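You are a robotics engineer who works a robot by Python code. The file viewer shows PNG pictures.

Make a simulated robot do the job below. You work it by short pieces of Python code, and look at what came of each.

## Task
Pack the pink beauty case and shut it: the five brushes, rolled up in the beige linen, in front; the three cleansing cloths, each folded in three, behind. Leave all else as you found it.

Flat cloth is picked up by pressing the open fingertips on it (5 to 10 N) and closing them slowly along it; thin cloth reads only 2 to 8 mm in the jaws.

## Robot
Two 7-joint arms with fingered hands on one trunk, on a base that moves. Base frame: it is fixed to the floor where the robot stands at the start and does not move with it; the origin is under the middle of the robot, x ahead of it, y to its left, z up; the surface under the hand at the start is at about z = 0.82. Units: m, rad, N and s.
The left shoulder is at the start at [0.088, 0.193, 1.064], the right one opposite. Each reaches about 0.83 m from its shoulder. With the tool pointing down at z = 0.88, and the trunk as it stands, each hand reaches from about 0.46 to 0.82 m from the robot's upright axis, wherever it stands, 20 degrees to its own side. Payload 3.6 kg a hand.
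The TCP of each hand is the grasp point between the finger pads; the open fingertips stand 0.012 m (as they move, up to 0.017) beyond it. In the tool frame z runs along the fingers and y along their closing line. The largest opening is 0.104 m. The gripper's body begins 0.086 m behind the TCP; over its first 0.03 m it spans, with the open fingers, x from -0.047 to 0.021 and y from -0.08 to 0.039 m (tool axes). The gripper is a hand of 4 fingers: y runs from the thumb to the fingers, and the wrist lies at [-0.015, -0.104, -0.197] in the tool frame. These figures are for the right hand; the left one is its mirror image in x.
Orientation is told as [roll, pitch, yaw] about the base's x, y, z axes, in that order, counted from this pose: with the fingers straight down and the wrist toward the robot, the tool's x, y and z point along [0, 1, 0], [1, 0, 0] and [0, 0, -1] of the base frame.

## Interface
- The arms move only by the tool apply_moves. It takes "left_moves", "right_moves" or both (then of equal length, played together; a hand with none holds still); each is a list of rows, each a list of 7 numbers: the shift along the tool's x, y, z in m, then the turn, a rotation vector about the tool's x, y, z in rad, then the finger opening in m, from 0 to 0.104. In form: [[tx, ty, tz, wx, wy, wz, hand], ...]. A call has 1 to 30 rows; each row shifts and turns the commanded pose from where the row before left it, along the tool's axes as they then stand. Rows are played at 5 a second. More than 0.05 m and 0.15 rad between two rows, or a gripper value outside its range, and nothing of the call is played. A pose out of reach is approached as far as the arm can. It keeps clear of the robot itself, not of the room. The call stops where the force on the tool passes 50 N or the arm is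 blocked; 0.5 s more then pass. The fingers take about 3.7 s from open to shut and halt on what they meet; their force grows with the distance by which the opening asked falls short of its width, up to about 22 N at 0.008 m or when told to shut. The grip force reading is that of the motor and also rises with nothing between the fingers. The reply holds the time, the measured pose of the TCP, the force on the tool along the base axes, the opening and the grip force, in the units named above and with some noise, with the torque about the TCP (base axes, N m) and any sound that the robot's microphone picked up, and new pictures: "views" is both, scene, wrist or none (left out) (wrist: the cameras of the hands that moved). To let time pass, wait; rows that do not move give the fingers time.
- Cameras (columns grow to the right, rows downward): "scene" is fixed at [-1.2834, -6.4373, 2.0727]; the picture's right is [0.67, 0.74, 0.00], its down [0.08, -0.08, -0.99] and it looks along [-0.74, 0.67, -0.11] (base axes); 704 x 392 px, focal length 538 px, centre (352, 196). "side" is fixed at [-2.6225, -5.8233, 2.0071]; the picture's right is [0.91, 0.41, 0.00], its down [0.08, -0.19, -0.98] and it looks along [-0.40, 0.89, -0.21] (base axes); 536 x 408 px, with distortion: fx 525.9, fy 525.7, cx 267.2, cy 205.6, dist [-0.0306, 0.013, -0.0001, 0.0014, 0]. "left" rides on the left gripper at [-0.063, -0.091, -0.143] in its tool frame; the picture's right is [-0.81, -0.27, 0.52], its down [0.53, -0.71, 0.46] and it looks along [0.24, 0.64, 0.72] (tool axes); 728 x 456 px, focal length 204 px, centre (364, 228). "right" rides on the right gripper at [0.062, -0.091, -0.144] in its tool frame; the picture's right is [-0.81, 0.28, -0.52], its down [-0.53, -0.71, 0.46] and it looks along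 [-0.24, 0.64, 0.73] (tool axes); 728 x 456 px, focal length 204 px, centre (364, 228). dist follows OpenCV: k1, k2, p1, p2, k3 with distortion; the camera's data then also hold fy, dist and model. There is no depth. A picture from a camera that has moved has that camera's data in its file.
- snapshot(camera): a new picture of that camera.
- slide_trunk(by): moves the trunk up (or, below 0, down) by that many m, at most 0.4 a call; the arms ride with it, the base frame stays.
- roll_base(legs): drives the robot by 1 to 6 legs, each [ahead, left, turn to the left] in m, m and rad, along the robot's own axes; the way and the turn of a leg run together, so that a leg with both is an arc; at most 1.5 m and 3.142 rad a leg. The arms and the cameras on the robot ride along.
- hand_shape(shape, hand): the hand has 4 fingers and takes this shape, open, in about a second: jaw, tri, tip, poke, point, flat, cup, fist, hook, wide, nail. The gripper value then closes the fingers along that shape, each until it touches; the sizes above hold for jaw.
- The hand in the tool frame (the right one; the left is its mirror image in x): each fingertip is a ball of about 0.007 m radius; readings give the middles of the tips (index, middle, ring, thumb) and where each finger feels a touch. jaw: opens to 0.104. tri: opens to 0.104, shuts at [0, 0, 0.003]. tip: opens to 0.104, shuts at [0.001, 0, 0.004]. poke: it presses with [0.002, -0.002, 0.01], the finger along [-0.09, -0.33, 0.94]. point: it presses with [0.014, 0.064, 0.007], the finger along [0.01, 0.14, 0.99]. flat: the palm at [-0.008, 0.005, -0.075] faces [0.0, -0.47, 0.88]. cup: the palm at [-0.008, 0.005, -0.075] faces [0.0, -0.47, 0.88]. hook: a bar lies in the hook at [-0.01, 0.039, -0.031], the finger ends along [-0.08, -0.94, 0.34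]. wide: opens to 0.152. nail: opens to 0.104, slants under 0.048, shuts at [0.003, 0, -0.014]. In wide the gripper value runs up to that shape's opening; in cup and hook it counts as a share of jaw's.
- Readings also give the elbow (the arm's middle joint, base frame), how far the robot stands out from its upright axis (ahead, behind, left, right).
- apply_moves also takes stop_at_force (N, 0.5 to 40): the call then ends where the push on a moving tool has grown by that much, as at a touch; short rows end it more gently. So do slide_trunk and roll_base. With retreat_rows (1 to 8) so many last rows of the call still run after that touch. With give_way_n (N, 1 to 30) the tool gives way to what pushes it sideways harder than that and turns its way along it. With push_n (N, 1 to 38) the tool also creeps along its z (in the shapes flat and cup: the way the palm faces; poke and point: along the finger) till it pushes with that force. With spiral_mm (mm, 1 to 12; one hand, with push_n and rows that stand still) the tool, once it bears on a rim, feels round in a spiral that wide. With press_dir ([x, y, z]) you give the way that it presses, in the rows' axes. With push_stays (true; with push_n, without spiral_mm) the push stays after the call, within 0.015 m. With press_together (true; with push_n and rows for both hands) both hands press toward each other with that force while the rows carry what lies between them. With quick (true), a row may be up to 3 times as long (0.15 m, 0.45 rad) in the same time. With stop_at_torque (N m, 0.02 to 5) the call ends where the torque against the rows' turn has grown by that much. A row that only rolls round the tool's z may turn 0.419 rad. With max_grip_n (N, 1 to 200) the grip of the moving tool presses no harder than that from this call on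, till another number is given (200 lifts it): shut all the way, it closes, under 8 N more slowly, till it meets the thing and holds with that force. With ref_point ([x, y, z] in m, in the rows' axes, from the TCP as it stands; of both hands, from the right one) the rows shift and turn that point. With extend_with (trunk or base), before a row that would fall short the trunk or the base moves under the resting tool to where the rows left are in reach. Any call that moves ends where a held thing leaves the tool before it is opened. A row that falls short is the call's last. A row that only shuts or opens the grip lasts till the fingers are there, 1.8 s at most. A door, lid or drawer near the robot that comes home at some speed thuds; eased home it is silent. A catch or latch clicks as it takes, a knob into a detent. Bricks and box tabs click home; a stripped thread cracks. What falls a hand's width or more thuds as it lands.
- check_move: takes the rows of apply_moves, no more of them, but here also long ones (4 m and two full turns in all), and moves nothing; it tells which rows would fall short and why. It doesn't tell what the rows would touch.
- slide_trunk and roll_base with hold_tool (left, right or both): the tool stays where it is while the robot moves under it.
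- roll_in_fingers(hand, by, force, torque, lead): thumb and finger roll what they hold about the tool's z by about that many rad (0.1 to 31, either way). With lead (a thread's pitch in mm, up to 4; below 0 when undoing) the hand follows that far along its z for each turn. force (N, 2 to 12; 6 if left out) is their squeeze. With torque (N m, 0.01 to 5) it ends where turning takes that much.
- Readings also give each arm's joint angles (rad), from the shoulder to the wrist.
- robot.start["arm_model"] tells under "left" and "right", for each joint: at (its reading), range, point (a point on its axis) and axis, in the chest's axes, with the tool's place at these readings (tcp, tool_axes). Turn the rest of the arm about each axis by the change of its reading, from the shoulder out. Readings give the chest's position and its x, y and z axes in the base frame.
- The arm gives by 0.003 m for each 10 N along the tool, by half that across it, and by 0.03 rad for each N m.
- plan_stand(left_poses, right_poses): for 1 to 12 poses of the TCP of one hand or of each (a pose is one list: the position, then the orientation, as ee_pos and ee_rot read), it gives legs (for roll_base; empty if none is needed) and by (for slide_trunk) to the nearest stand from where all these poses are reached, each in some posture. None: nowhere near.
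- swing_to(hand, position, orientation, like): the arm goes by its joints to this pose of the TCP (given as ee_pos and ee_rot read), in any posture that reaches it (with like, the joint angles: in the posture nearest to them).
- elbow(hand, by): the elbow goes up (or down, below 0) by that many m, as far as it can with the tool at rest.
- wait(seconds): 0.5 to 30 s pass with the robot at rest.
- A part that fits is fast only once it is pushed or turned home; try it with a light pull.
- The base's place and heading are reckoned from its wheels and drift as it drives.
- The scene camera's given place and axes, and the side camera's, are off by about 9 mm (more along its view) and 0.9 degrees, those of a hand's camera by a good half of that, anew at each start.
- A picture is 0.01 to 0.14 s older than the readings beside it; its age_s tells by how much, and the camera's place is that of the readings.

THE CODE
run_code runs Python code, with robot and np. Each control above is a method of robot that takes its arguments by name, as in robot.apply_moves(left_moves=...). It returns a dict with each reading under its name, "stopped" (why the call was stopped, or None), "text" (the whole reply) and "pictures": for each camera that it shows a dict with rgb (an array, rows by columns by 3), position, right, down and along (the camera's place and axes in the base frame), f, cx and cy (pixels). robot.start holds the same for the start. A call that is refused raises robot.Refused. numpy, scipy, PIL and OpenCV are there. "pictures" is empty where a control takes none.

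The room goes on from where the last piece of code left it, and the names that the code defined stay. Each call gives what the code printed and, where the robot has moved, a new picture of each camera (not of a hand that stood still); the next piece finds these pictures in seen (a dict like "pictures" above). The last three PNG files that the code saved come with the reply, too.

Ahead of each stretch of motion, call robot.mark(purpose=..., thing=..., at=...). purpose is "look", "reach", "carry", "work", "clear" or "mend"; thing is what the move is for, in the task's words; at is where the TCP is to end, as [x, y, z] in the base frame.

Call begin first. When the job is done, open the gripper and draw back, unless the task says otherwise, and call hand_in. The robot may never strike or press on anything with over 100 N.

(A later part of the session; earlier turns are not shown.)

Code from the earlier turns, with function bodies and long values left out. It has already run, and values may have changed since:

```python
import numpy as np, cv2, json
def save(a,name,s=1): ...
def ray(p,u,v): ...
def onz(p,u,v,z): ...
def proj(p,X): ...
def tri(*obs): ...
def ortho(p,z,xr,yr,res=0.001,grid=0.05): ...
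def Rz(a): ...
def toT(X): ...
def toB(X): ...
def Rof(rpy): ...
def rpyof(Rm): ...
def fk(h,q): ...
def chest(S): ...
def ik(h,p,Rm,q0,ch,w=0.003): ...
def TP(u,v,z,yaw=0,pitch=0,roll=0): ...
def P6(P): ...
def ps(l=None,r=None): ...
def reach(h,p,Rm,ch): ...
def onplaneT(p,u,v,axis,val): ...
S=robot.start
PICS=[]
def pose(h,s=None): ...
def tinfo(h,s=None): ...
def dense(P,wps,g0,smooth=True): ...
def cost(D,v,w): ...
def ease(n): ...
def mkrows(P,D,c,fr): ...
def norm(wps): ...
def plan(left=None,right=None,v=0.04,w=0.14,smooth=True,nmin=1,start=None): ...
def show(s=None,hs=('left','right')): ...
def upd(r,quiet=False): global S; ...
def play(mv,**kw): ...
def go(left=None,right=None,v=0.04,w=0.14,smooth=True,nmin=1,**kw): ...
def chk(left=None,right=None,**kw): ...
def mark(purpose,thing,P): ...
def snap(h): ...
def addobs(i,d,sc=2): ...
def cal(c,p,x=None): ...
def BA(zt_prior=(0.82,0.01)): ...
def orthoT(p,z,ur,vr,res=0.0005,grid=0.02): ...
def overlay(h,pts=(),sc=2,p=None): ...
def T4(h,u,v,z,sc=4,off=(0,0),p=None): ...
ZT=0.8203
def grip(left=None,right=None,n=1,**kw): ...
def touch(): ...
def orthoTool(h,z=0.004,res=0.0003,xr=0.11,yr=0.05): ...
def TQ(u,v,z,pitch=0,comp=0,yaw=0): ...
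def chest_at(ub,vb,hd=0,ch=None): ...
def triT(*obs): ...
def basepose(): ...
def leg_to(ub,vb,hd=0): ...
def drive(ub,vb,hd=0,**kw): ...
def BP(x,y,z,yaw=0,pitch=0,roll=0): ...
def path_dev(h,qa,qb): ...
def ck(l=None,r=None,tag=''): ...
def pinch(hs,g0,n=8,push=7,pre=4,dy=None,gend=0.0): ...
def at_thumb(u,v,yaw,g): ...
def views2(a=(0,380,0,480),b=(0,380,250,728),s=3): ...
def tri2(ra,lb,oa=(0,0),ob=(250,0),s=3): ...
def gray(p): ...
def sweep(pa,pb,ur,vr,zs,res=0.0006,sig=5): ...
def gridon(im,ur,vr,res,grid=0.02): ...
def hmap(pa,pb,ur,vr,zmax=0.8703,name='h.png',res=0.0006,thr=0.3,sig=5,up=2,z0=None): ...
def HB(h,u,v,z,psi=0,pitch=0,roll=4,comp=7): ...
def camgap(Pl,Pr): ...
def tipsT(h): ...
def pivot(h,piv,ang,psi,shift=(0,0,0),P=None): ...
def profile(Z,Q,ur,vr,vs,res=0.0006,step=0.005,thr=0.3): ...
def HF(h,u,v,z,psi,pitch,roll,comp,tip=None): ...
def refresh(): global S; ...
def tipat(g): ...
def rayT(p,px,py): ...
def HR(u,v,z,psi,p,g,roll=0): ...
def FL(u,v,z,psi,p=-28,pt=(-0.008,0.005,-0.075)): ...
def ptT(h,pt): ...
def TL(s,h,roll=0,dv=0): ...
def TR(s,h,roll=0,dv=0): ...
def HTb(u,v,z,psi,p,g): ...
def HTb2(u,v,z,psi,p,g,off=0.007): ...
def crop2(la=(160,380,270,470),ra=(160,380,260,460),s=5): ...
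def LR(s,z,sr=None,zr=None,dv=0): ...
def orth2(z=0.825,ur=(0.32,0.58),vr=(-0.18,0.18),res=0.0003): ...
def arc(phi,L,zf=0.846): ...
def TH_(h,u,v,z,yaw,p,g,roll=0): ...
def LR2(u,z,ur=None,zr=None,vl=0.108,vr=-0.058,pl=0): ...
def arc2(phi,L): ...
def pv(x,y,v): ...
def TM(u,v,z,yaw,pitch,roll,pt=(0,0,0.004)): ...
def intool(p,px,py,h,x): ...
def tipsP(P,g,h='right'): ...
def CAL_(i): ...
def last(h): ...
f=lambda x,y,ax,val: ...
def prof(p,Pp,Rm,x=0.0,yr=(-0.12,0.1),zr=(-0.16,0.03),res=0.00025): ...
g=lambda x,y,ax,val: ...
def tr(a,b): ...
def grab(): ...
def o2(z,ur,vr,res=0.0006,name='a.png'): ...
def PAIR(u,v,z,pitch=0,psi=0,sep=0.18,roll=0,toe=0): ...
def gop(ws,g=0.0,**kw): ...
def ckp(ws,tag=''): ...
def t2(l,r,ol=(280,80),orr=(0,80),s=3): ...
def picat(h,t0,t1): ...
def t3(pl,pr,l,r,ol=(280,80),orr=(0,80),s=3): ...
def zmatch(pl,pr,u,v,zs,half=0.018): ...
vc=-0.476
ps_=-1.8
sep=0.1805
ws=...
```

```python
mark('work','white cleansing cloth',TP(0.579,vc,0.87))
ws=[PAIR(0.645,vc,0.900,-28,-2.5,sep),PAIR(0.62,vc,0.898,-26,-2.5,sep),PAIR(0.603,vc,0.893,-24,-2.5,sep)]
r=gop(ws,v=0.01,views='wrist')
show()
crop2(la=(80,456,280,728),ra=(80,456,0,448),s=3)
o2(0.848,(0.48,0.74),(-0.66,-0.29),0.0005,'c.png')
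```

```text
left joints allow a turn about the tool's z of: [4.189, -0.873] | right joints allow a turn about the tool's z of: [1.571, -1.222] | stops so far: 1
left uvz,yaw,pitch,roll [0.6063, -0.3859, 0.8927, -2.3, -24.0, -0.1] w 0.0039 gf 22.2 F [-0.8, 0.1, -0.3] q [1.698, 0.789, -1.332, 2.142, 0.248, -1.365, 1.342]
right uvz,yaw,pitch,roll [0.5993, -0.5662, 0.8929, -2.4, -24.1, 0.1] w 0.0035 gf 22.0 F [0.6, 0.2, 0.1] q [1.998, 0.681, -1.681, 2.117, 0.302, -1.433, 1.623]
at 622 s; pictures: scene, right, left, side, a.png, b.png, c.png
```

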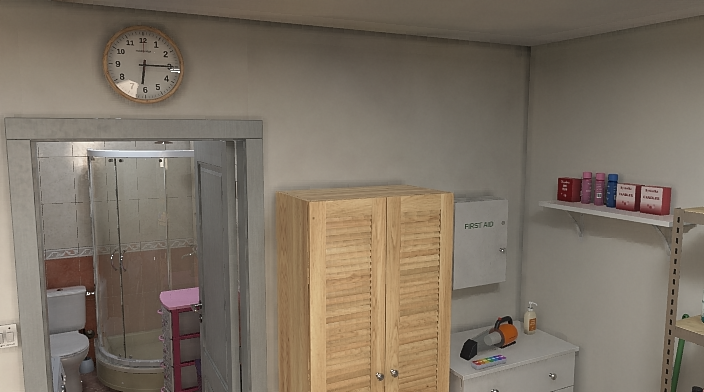

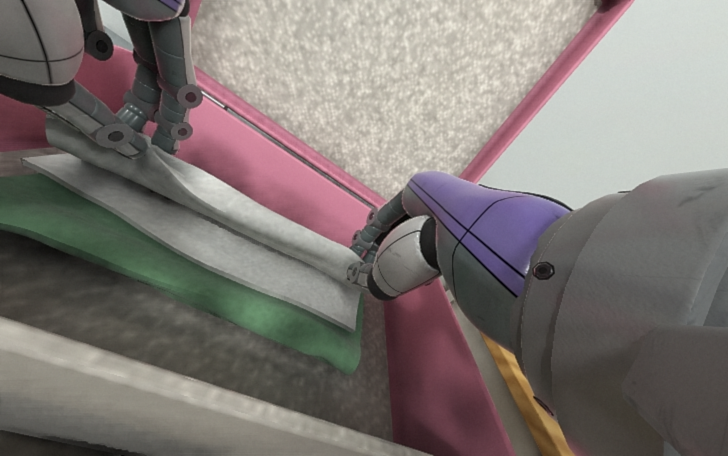

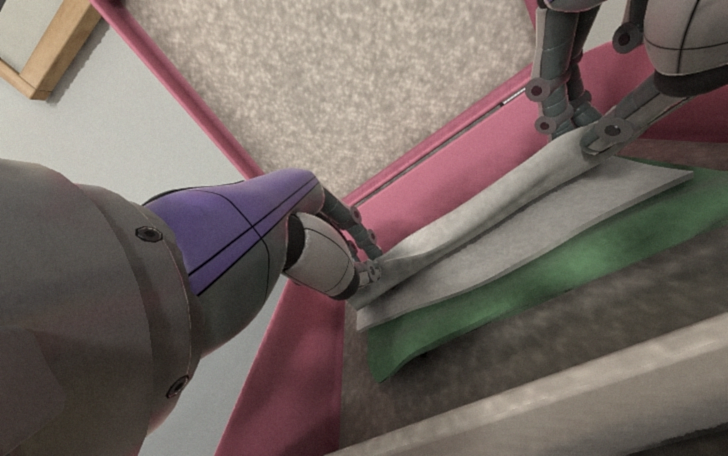

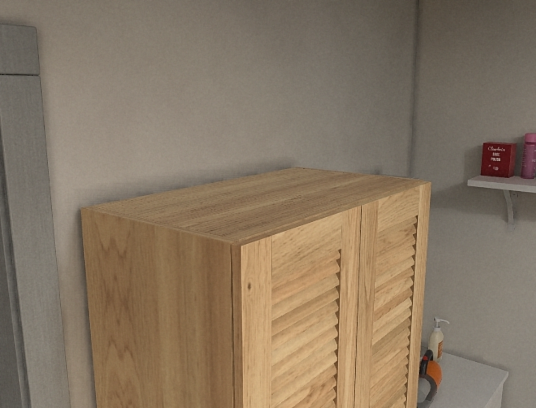

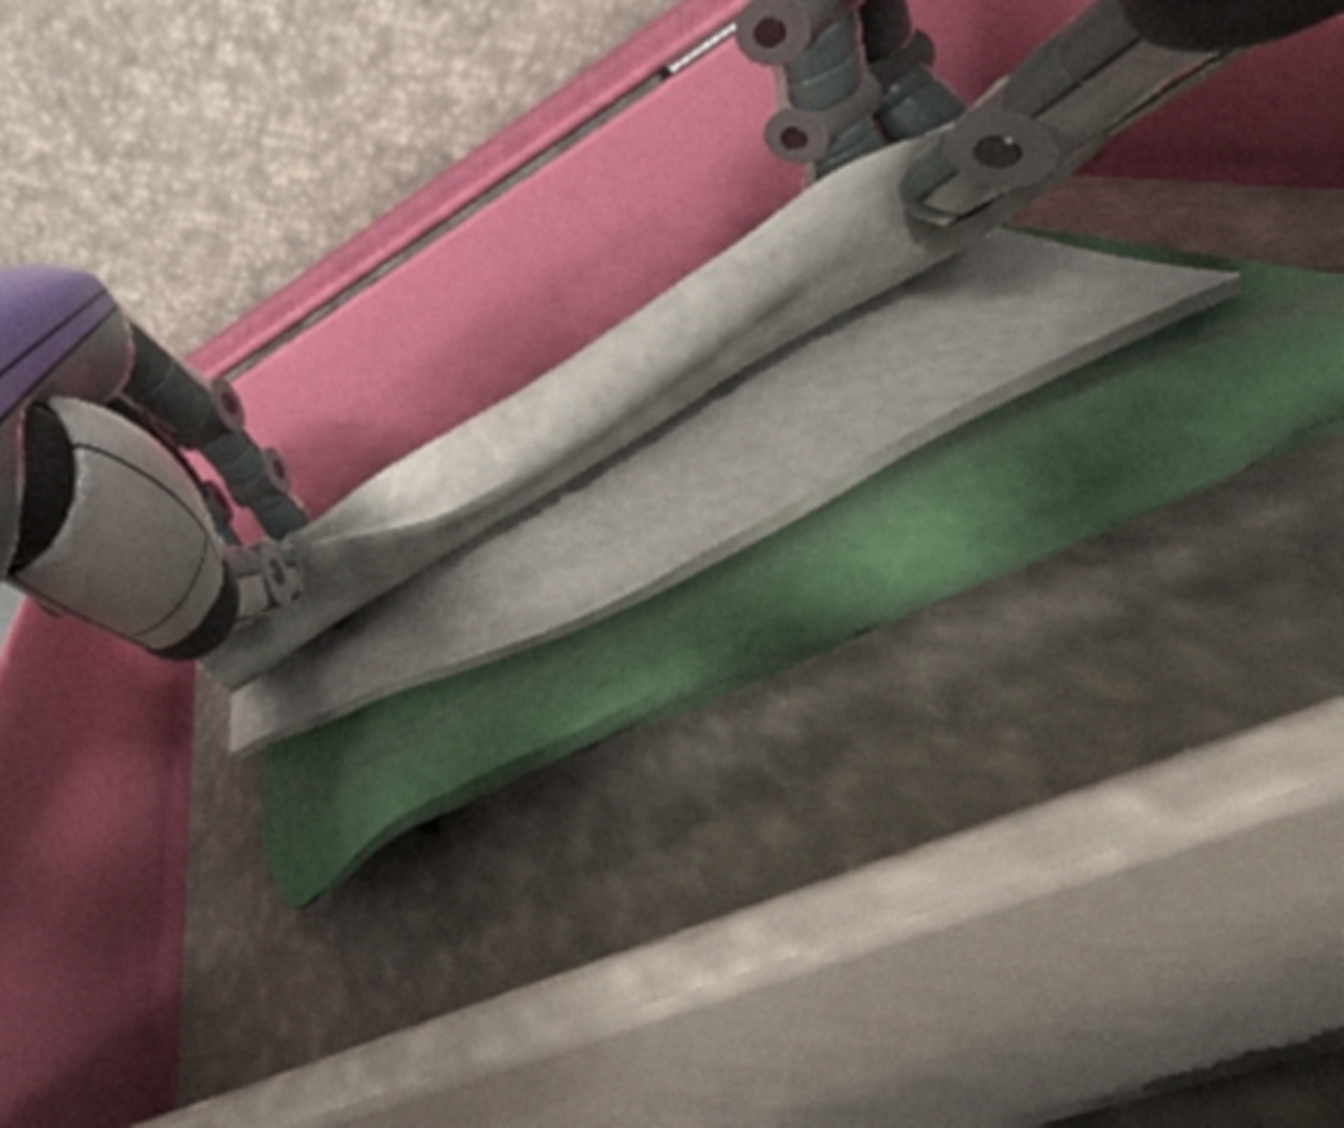

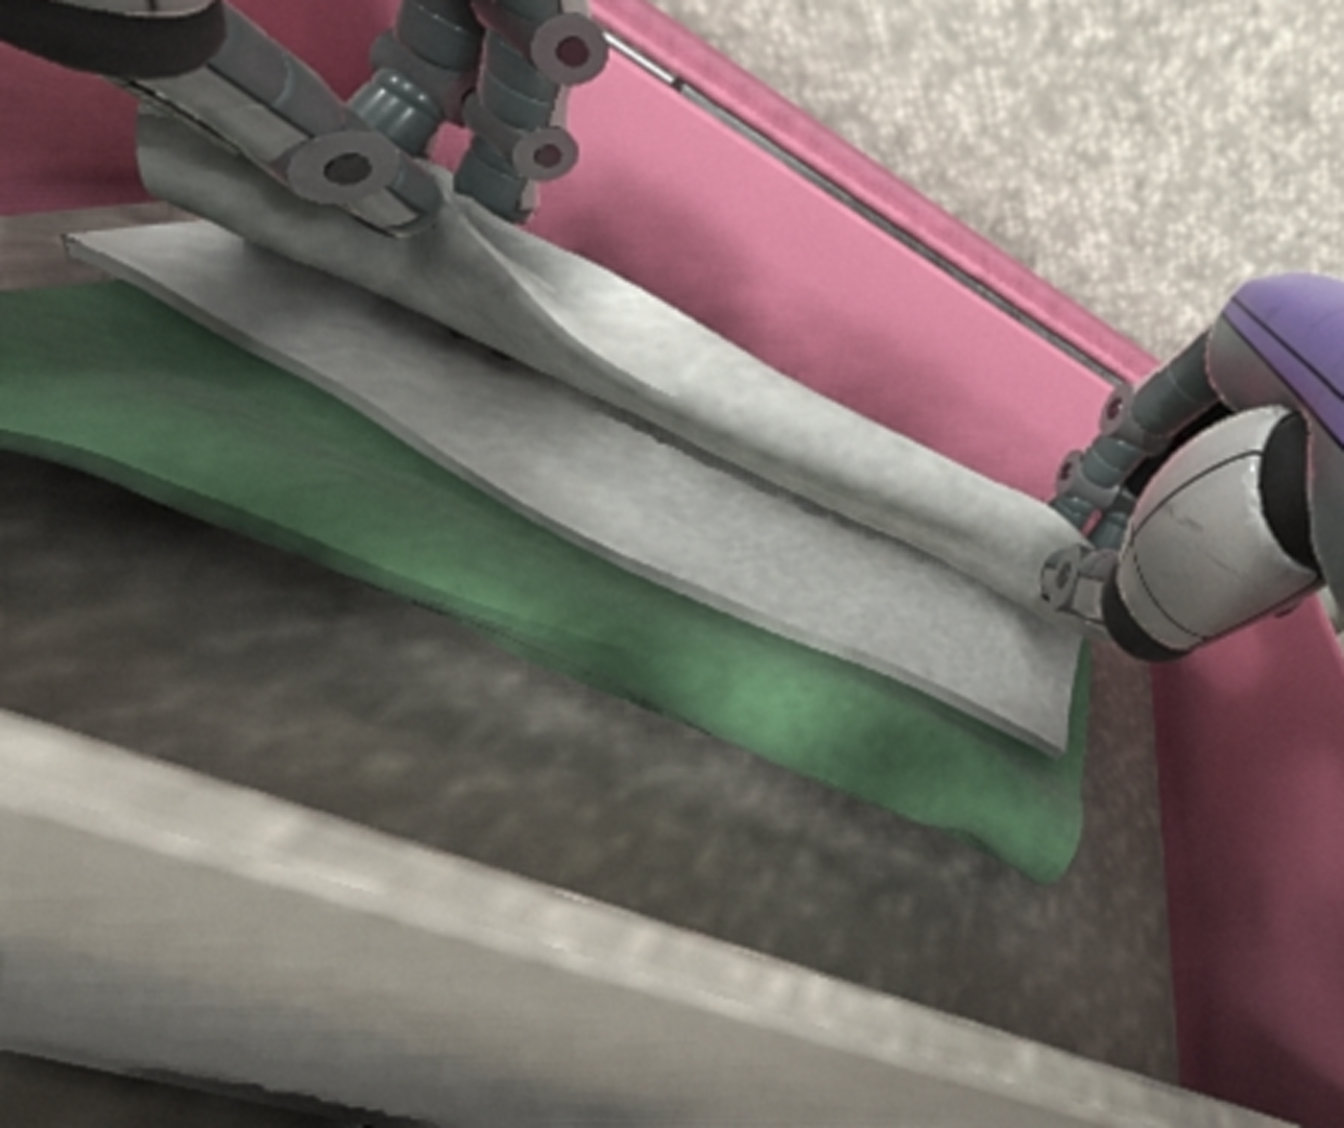

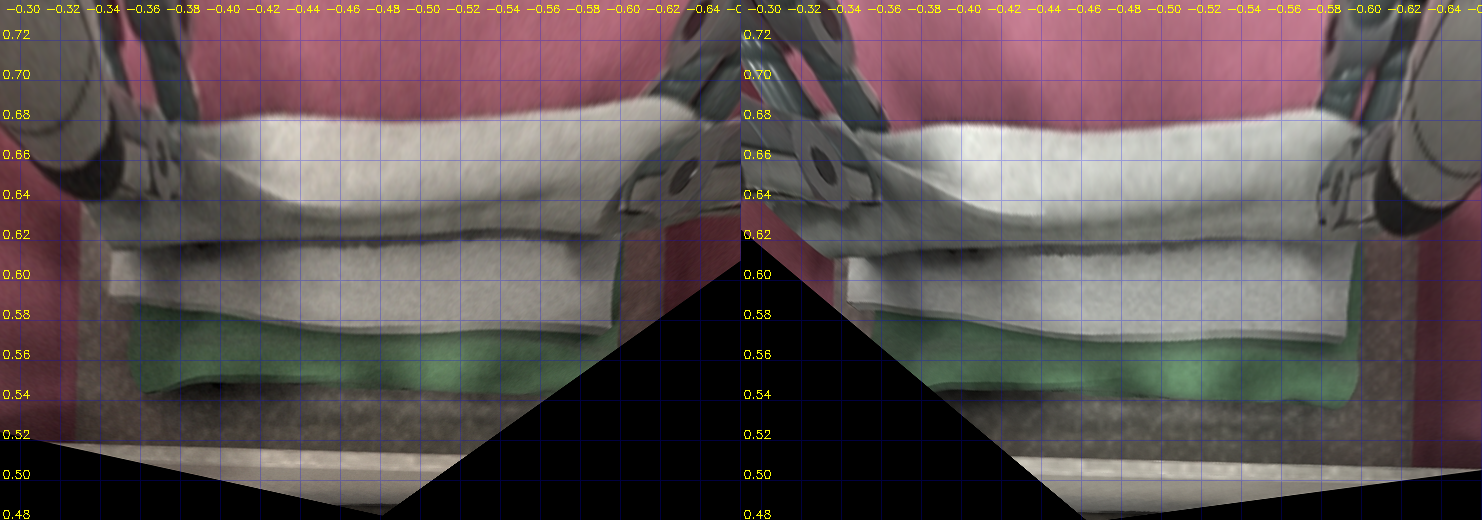

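```python
ws=[PAIR(0.589,vc,0.884,-22,-2.5,sep),PAIR(0.581,vc,0.871,-20,-2.5,sep)]
r=gop(ws,v=0.008,stop_at_force=4)
show()
mark('clear','white cleansing cloth',TP(0.6,vc,0.985))
r=gop([PAIR(0.580,vc,0.872,-18,-2.5,sep)],g=0.032,nmin=4)
r=gop([PAIR(0.577,vc,0.897,-14,-2.5,sep),PAIR(0.585,vc,0.94,-6,-2,0.185),PAIR(0.595,vc,0.985,0,-1,0.19)],g=[0.035,0.04,0.045],v=0.02,views='wrist')
show()
crop2(la=(80,456,280,728),ra=(80,456,0,448),s=3)
o2(0.858,(0.48,0.74),(-0.66,-0.29),0.0005,'c.png')
```

```text
left joints allow a turn about the tool's z of: [4.189, -1.571] | right joints allow a turn about the tool's z of: [1.571, -1.222] | stops so far: 1
left uvz,yaw,pitch,roll [0.5847, -0.3861, 0.8717, -2.6, -19.9, -0.0] w 0.0035 gf 22.0 F [-0.7, 0.2, 0.0] q [1.667, 0.799, -1.335, 2.175, 0.284, -1.395, 1.342]
right uvz,yaw,pitch,roll [0.5769, -0.5664, 0.8718, -2.5, -20.0, -0.0] w 0.0035 gf 22.4 F [0.0, 0.6, 0.0] q [1.963, 0.689, -1.679, 2.155, 0.339, -1.459, 1.625]
   left joints allow a turn about the tool's z of: [4.189, -1.571] | right joints allow a turn about the tool's z of: [1.571, -1.222] | stops so far: 1
   left joints allow a turn about the tool's z of: [2.443, -2.269] | right joints allow a turn about the tool's z of: [2.269, -2.443] | stops so far: 1
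left uvz,yaw,pitch,roll [0.5971, -0.3813, 0.9852, -1.2, 0.2, 0.2] w 0.0437 gf 0.0 F [-1.1, 0.4, -0.1] q [1.981, 0.665, -1.133, 1.888, 0.967, -1.651, 1.059]
right uvz,yaw,pitch,roll [0.5928, -0.5705, 0.986, -1.0, -0.1, 0.0] w 0.0441 gf 0.1 F [0.4, 0.2, 0.1] q [2.225, 0.635, -1.449, 1.868, 1.087, -1.496, 1.22]
at 628 s; pictures: scene, right, left, side, a.png, b.png, c.png
```

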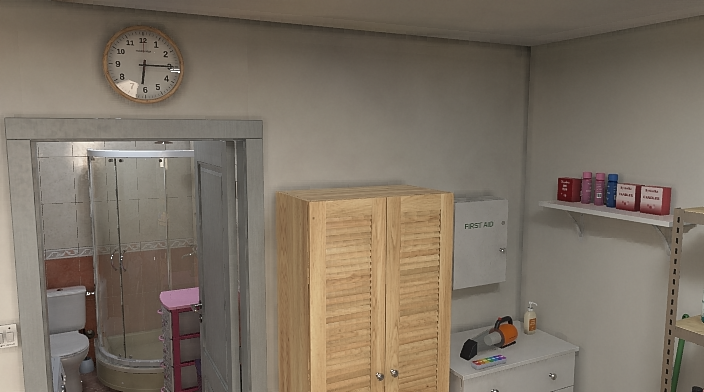

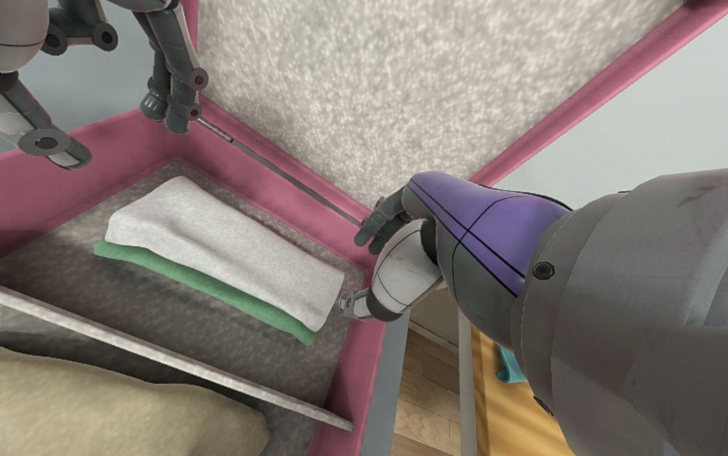

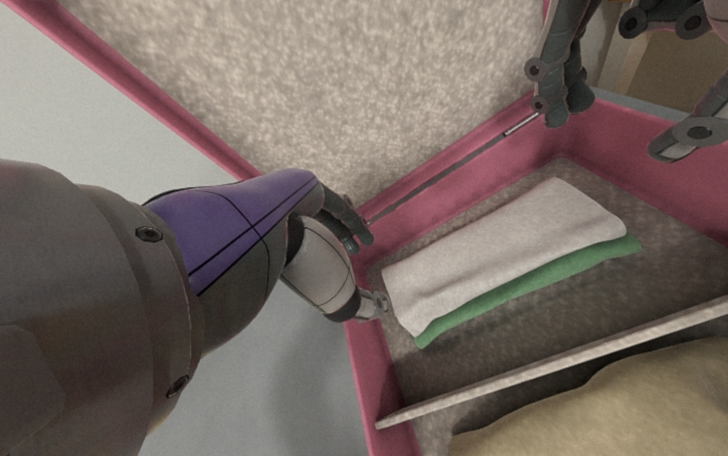

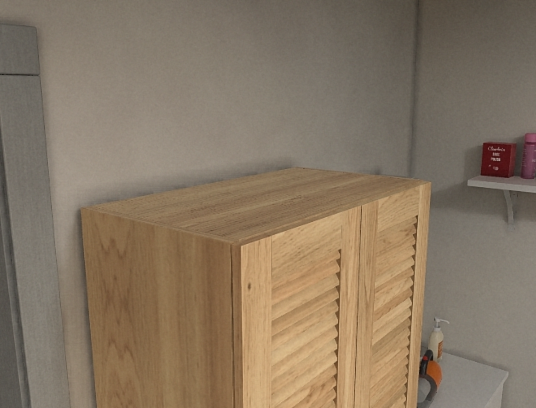

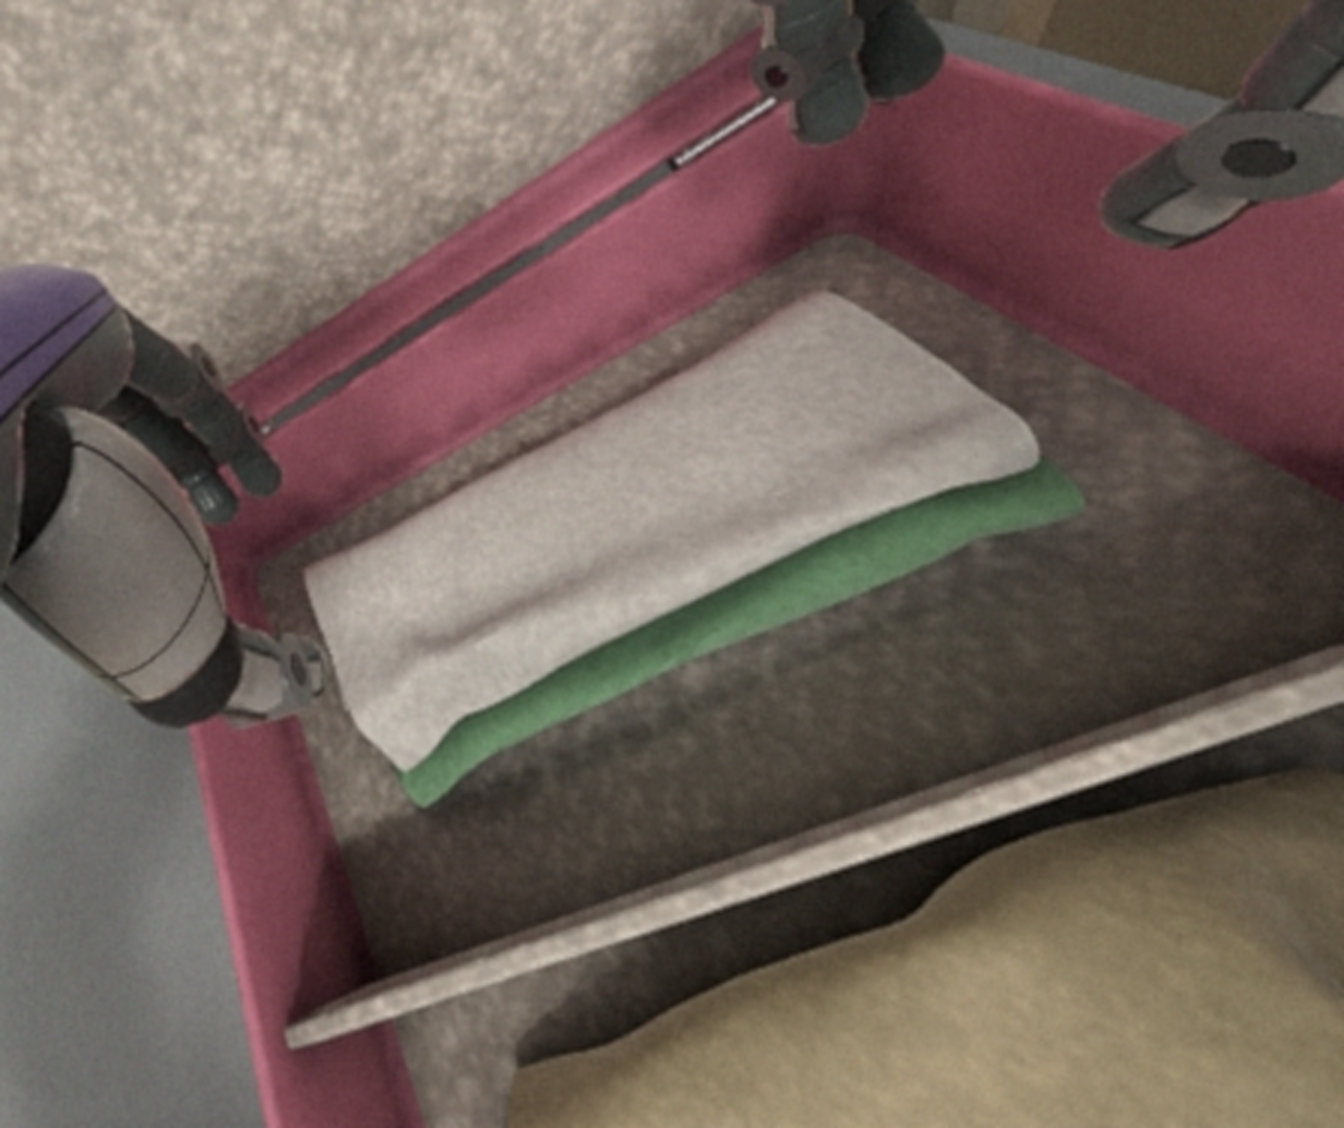

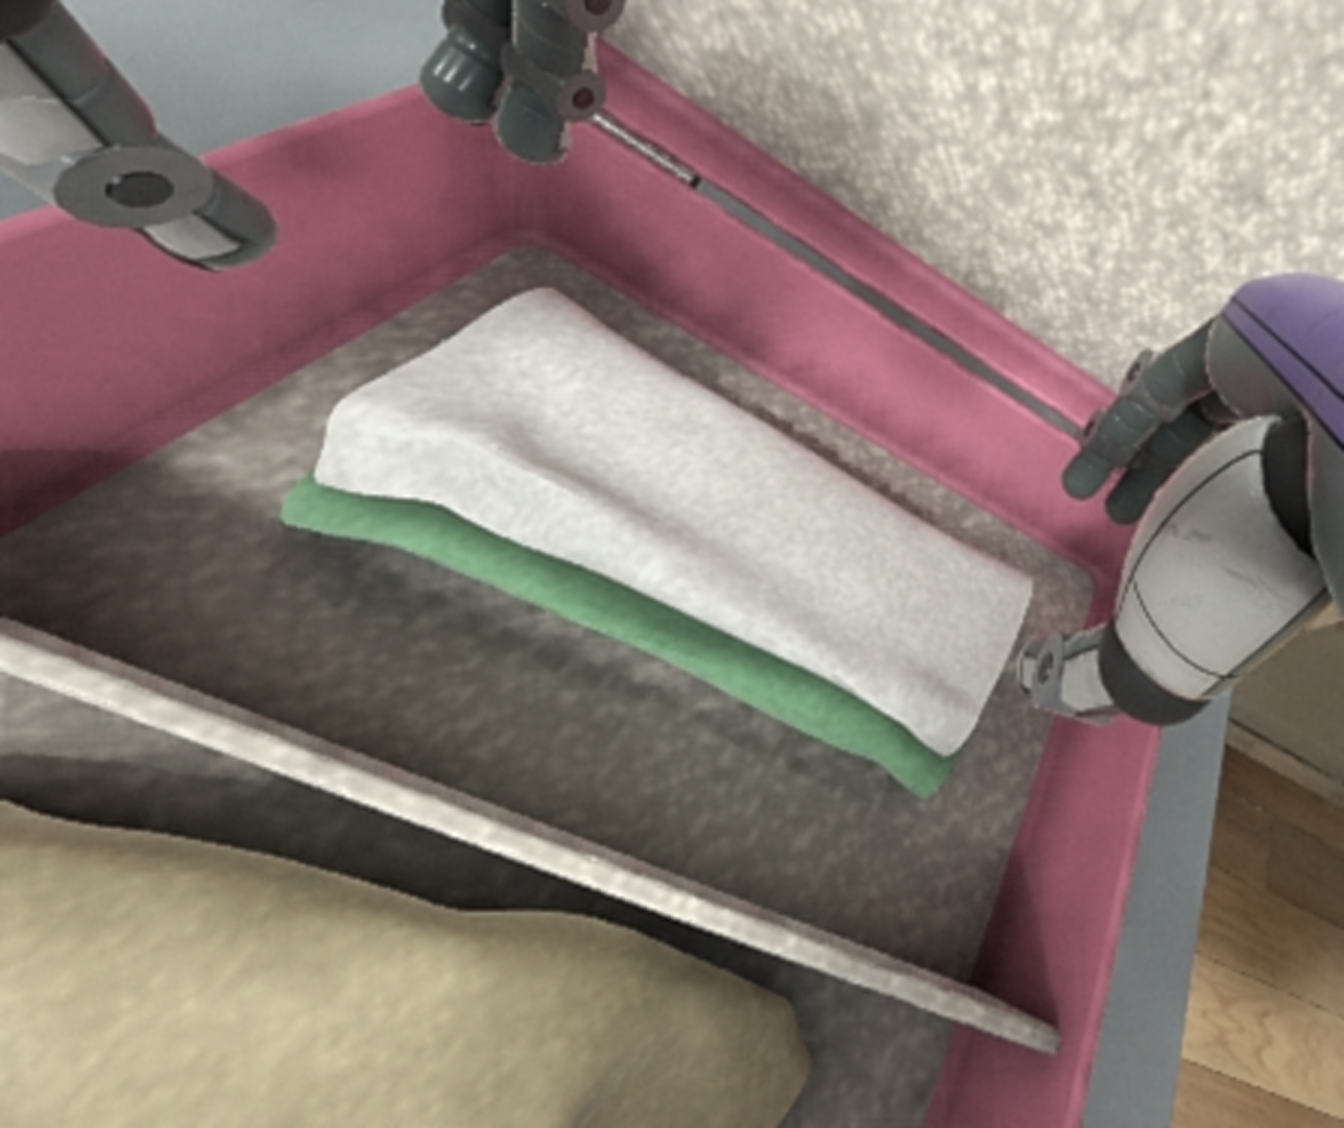

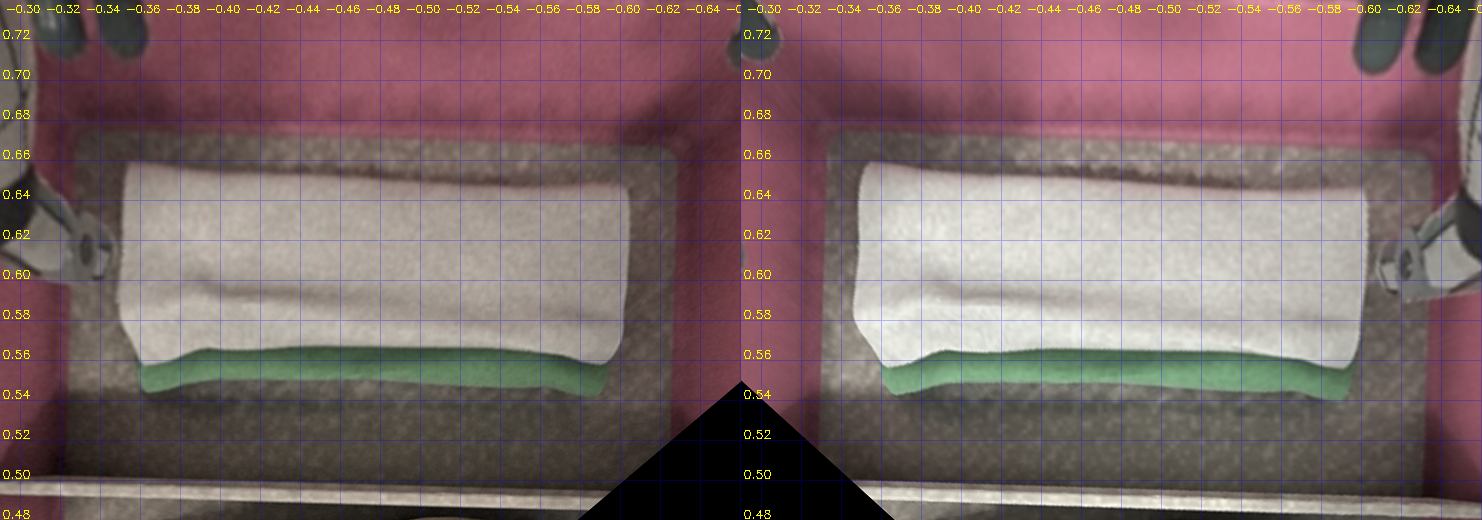

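```python
PILE=(last('left'),last('right'))
zs=np.arange(0.835,0.895,0.002)
for u in (0.635,0.605,0.58):print(u,[zmatch(*PILE,u,v,zs,0.015) for v in (-0.39,-0.44,-0.5,-0.56)])
mark('reach','yellow cleansing cloth',TP(0.55,0.48,0.985))
r=drive(-0.01,0.48,0)
show();print(S['stands out'])
snap('left');snap('right')
o2(0.835,(0.38,0.70),(0.36,0.70),0.00045,'c.png')
crop2(la=(150,456,200,600),ra=(100,406,50,450),s=3)
```

```text
0.635 [(np.float64(0.869), np.float64(0.97)), (np.float64(0.865), np.float64(0.98)), (np.float64(0.859), np.float64(0.93)), (np.float64(0.853), np.float64(0.93))]
0.605 [(np.float64(0.867), np.float64(0.84)), (np.float64(0.865), np.float64(0.89)), (np.float64(0.859), np.float64(0.75)), (np.float64(0.859), np.float64(0.39))]
0.58 [(np.float64(0.847), np.float64(0.9)), (np.float64(0.853), np.float64(0.92)), (np.float64(0.853), np.float64(0.92)), (np.float64(0.867), np.float64(0.75))]
   stops so far: 1
base [-0.0048  0.4817 -0.4845]
left uvz,yaw,pitch,roll [0.5658, 0.5824, 0.9849, -0.8, 0.1, 0.2] w 0.0437 gf 0.1 F [-1.1, 0.4, -0.1] q [1.979, 0.665, -1.134, 1.89, 0.965, -1.651, 1.061]
right uvz,yaw,pitch,roll [0.563, 0.393, 0.9856, -0.7, -0.2, 0.0] w 0.0441 gf 0.1 F [0.4, 0.5, 0.1] q [2.225, 0.637, -1.449, 1.869, 1.084, -1.494, 1.222]
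[0.64, 0.28, 0.44, 0.42]
at 637 s; pictures: scene, right, left, side, c.png, a.png, b.png
```

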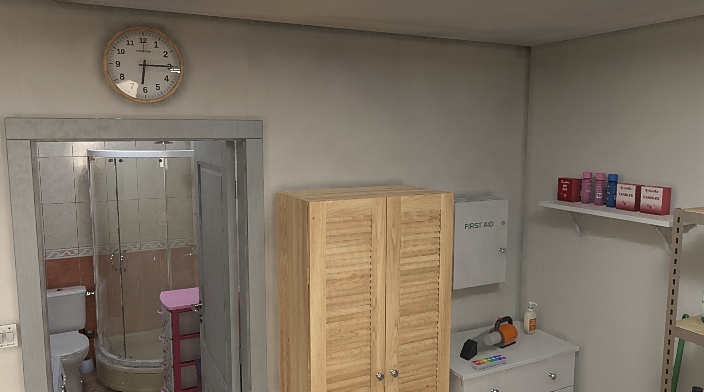

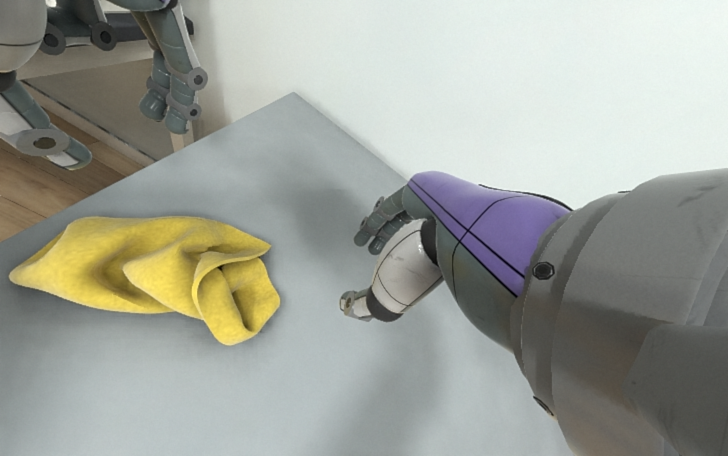

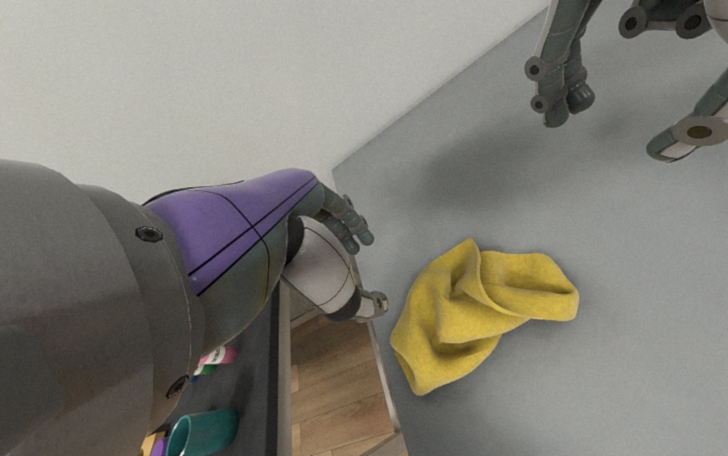

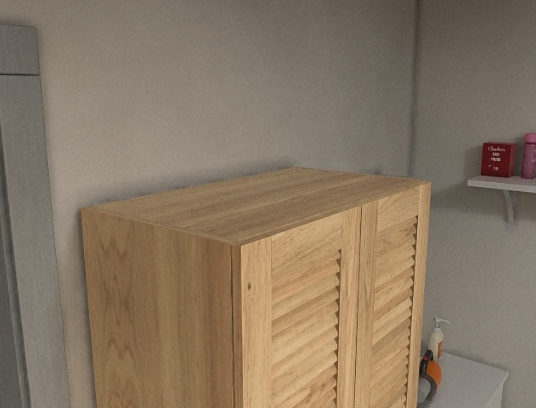

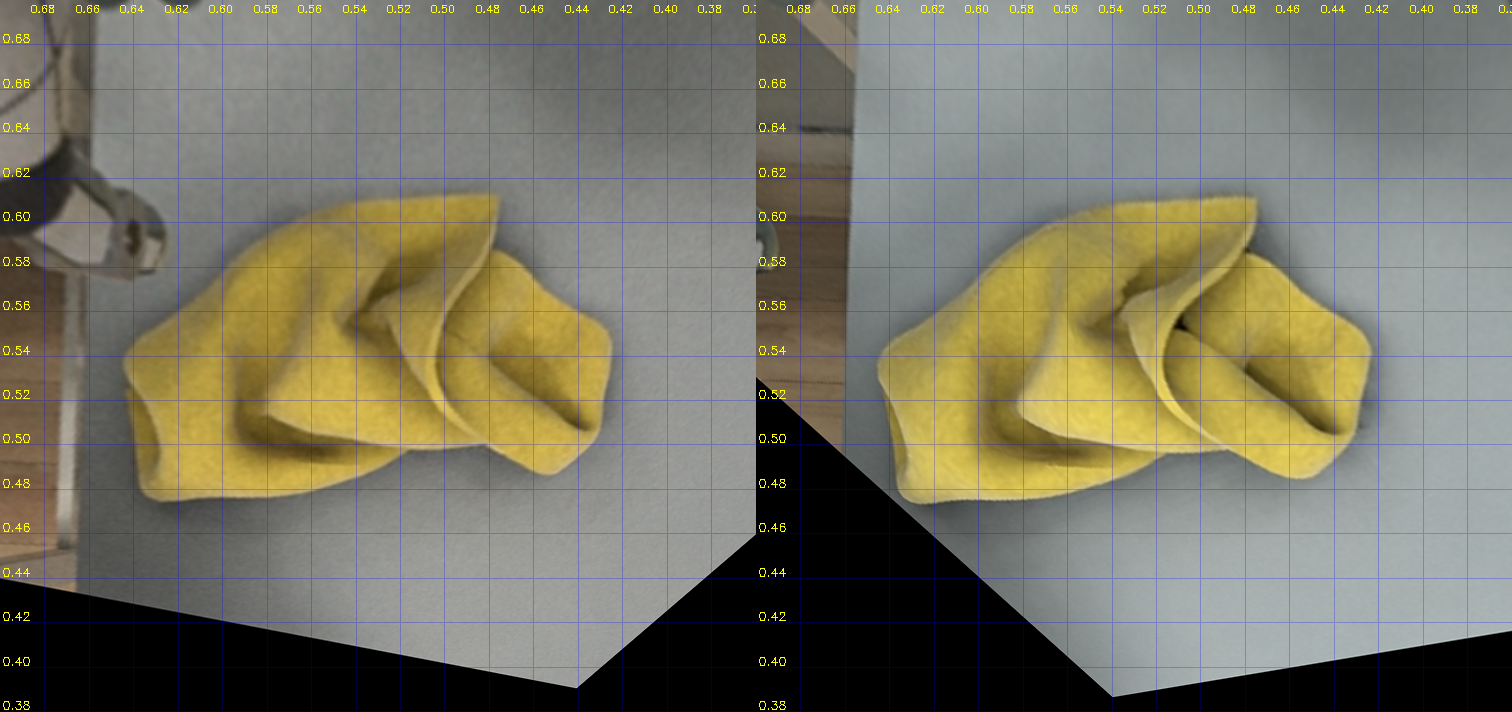

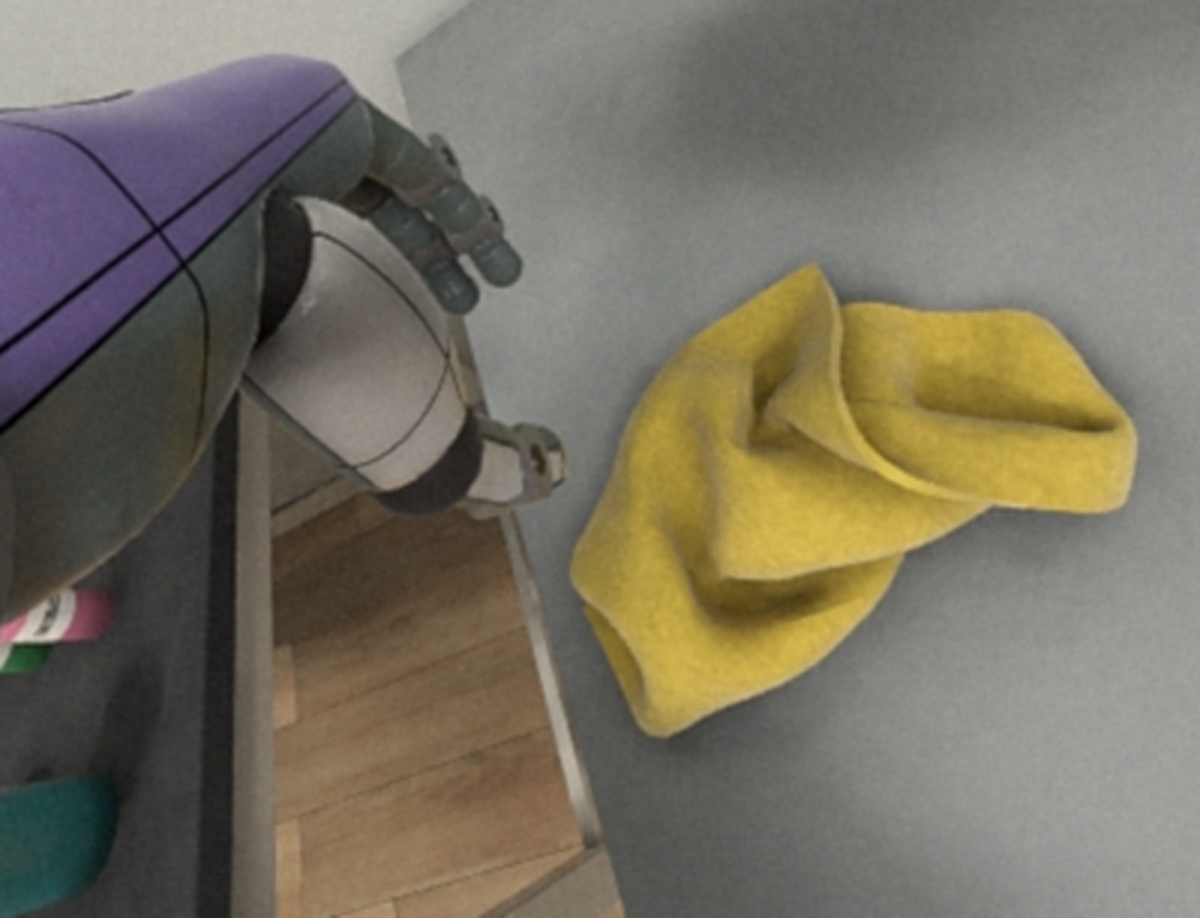

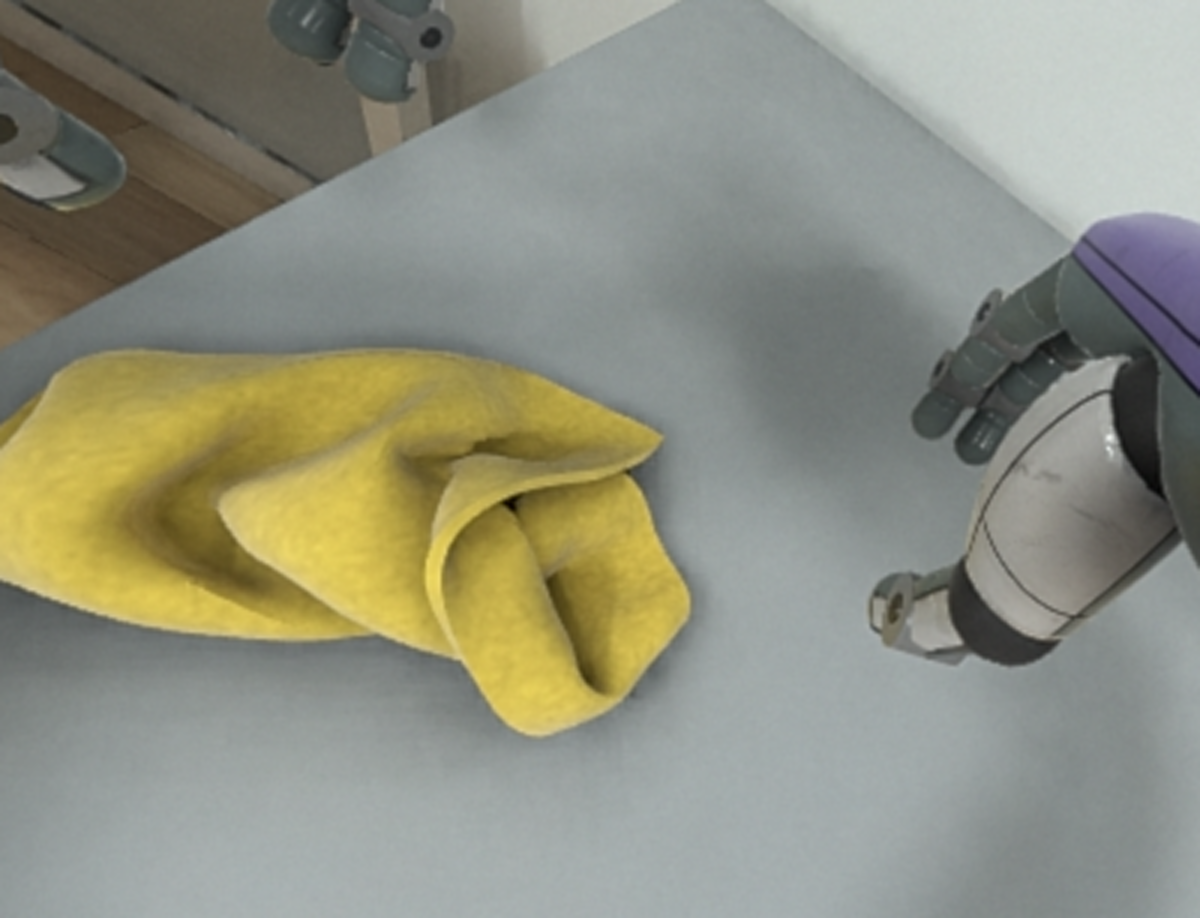

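```python
pl,pr=last('left'),last('right')
f=lambda l,r:t3(pl,pr,l,r,(200,150),(50,100))
print('corner',f((817,265),(663,437)))
print('knob',f((775,405),(455,462)),'peak',f((722,573),(220,503)),'fold',f((1125,428),(612,696)),'hole',f((845,402),(514,503)),'dimple',f((915,400),(548,578)))
zs=np.arange(0.82,0.90,0.002)
print('      ',' '.join('%6.2f'%v for v in np.arange(0.62,0.42,-0.02)))
for u in np.arange(0.60,0.48,-0.015):
    row=[zmatch(pl,pr,u,v,zs,0.012) for v in np.arange(0.62,0.42,-0.02)]
    print('%.3f '%u,' '.join('%6.0f'%((z-ZT)*1000) if c>0.8 else '     .' for z,c in row))
save(np.hstack([orthoT(pl,0.845,(0.52,0.64),(0.42,0.56),0.0002),orthoT(pr,0.845,(0.52,0.64),(0.42,0.56),0.0002)]),'a.png',1)
old=[(i,c,round(s['time_s'],1)) for i,(c,p,s) in enumerate(PICS) if s['time_s']<60];print(old)
```

```text
corner ([0.6103, 0.4754, 0.8353], 0.0001)
knob ([0.5505, 0.5256, 0.8719], 0.0022) peak ([0.5143, 0.5795, 0.8391], 0.0006) fold ([0.5048, 0.4352, 0.8411], 0.0001) hole ([0.5464, 0.5035, 0.8608], 0.0008) dimple ([0.5373, 0.4802, 0.837], 0.0035)
         0.62   0.60   0.58   0.56   0.54   0.52   0.50   0.48   0.46   0.44
0.600       .      4      6      .      .      6      6      .     10      .
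0.585       .      .      .      .     18     18      .      .     22      4
0.570       8      .      .      .     22     24      .     26     20     18
0.555       .      .      .      .      .      .      .     28      .     20
0.540       .     34     20      .      .      .      .      .      .      .
0.525      32     40     22     28     46     56     60      .     38      .
0.510      36     42     28     34     54     58     60     46     42      .
0.495       .     42     30     36      .      .      .      .     46      .
[(0, 'left', 0.0), (1, 'right', 0.0), (2, 'right', 2.5), (3, 'left', 2.5), (4, 'right', 4.8), (5, 'left', 4.8), (6, 'right', 10.8), (7, 'left', 10.8), (8, 'left', 15.4), (9, 'right', 20.8), (10, 'left', 20.8), (11, 'right', 25.2), (12, 'left', 25.2), (13, 'right', 29.2), (14, 'left', 29.2), (15, 'left', 33.8), (16, 'left', 49.0), (17, 'right', 49.0), (18, 'left', 53.8), (19, 'right', 56.2), (20, 'left', 56.2)]
at 637 s; pictures: a.png
```

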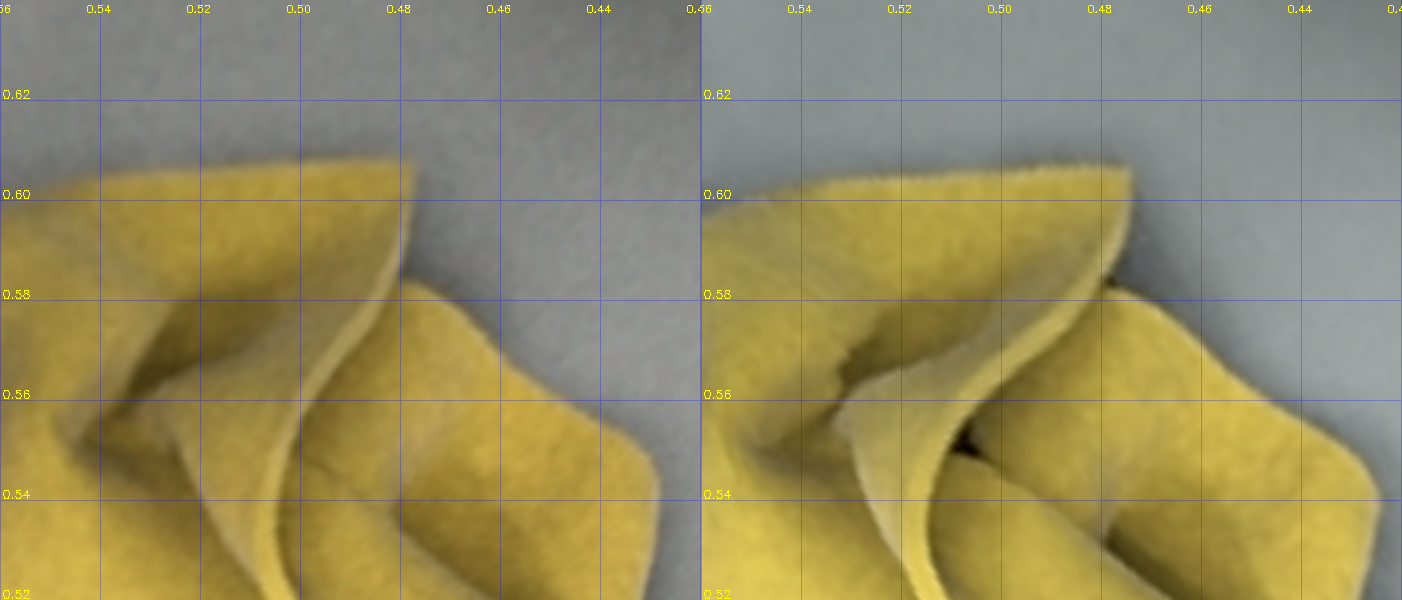

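```python
G1=TP(0.590,0.46,0.92,55,-2,0);G2=TP(0.597,0.487,0.872,76,-2,0);G3=TP(0.597,0.49,0.834,76,-2,0)
ck(r=[G1,G2,G3])
mark('reach','yellow cleansing cloth',G3)
r=go(right=[(G1,0.035),(G2,0.03)],v=0.03,w=0.14,views='wrist')
show();print(tipsT('right'))
snap('left')
crop2(la=(170,420,370,620),ra=(170,420,200,450),s=5)
```

```text
| every row is in reach
   right joints allow a turn about the tool's z of: [1.92, -0.698] | stops so far: 1
left uvz,yaw,pitch,roll [0.5657, 0.5827, 0.9852, -0.8, 0.1, 0.2] w 0.0437 gf 0.1 F [-1.0, 0.0, -0.1] q [1.981, 0.665, -1.133, 1.89, 0.965, -1.653, 1.061]
right uvz,yaw,pitch,roll [0.5966, 0.4883, 0.872, 76.1, -2.1, 0.1] w 0.0308 gf 0.1 F [0.4, 0.1, 0.2] q [1.927, 0.394, -1.353, 1.239, 1.719, -1.056, -0.613]
[[0.5931 0.5127 0.8689]
 [0.6103 0.5076 0.8682]
 [0.6189 0.4736 0.9279]
 [0.5907 0.4661 0.8679]]
at 640 s; pictures: scene, right, side, a.png, b.png
```

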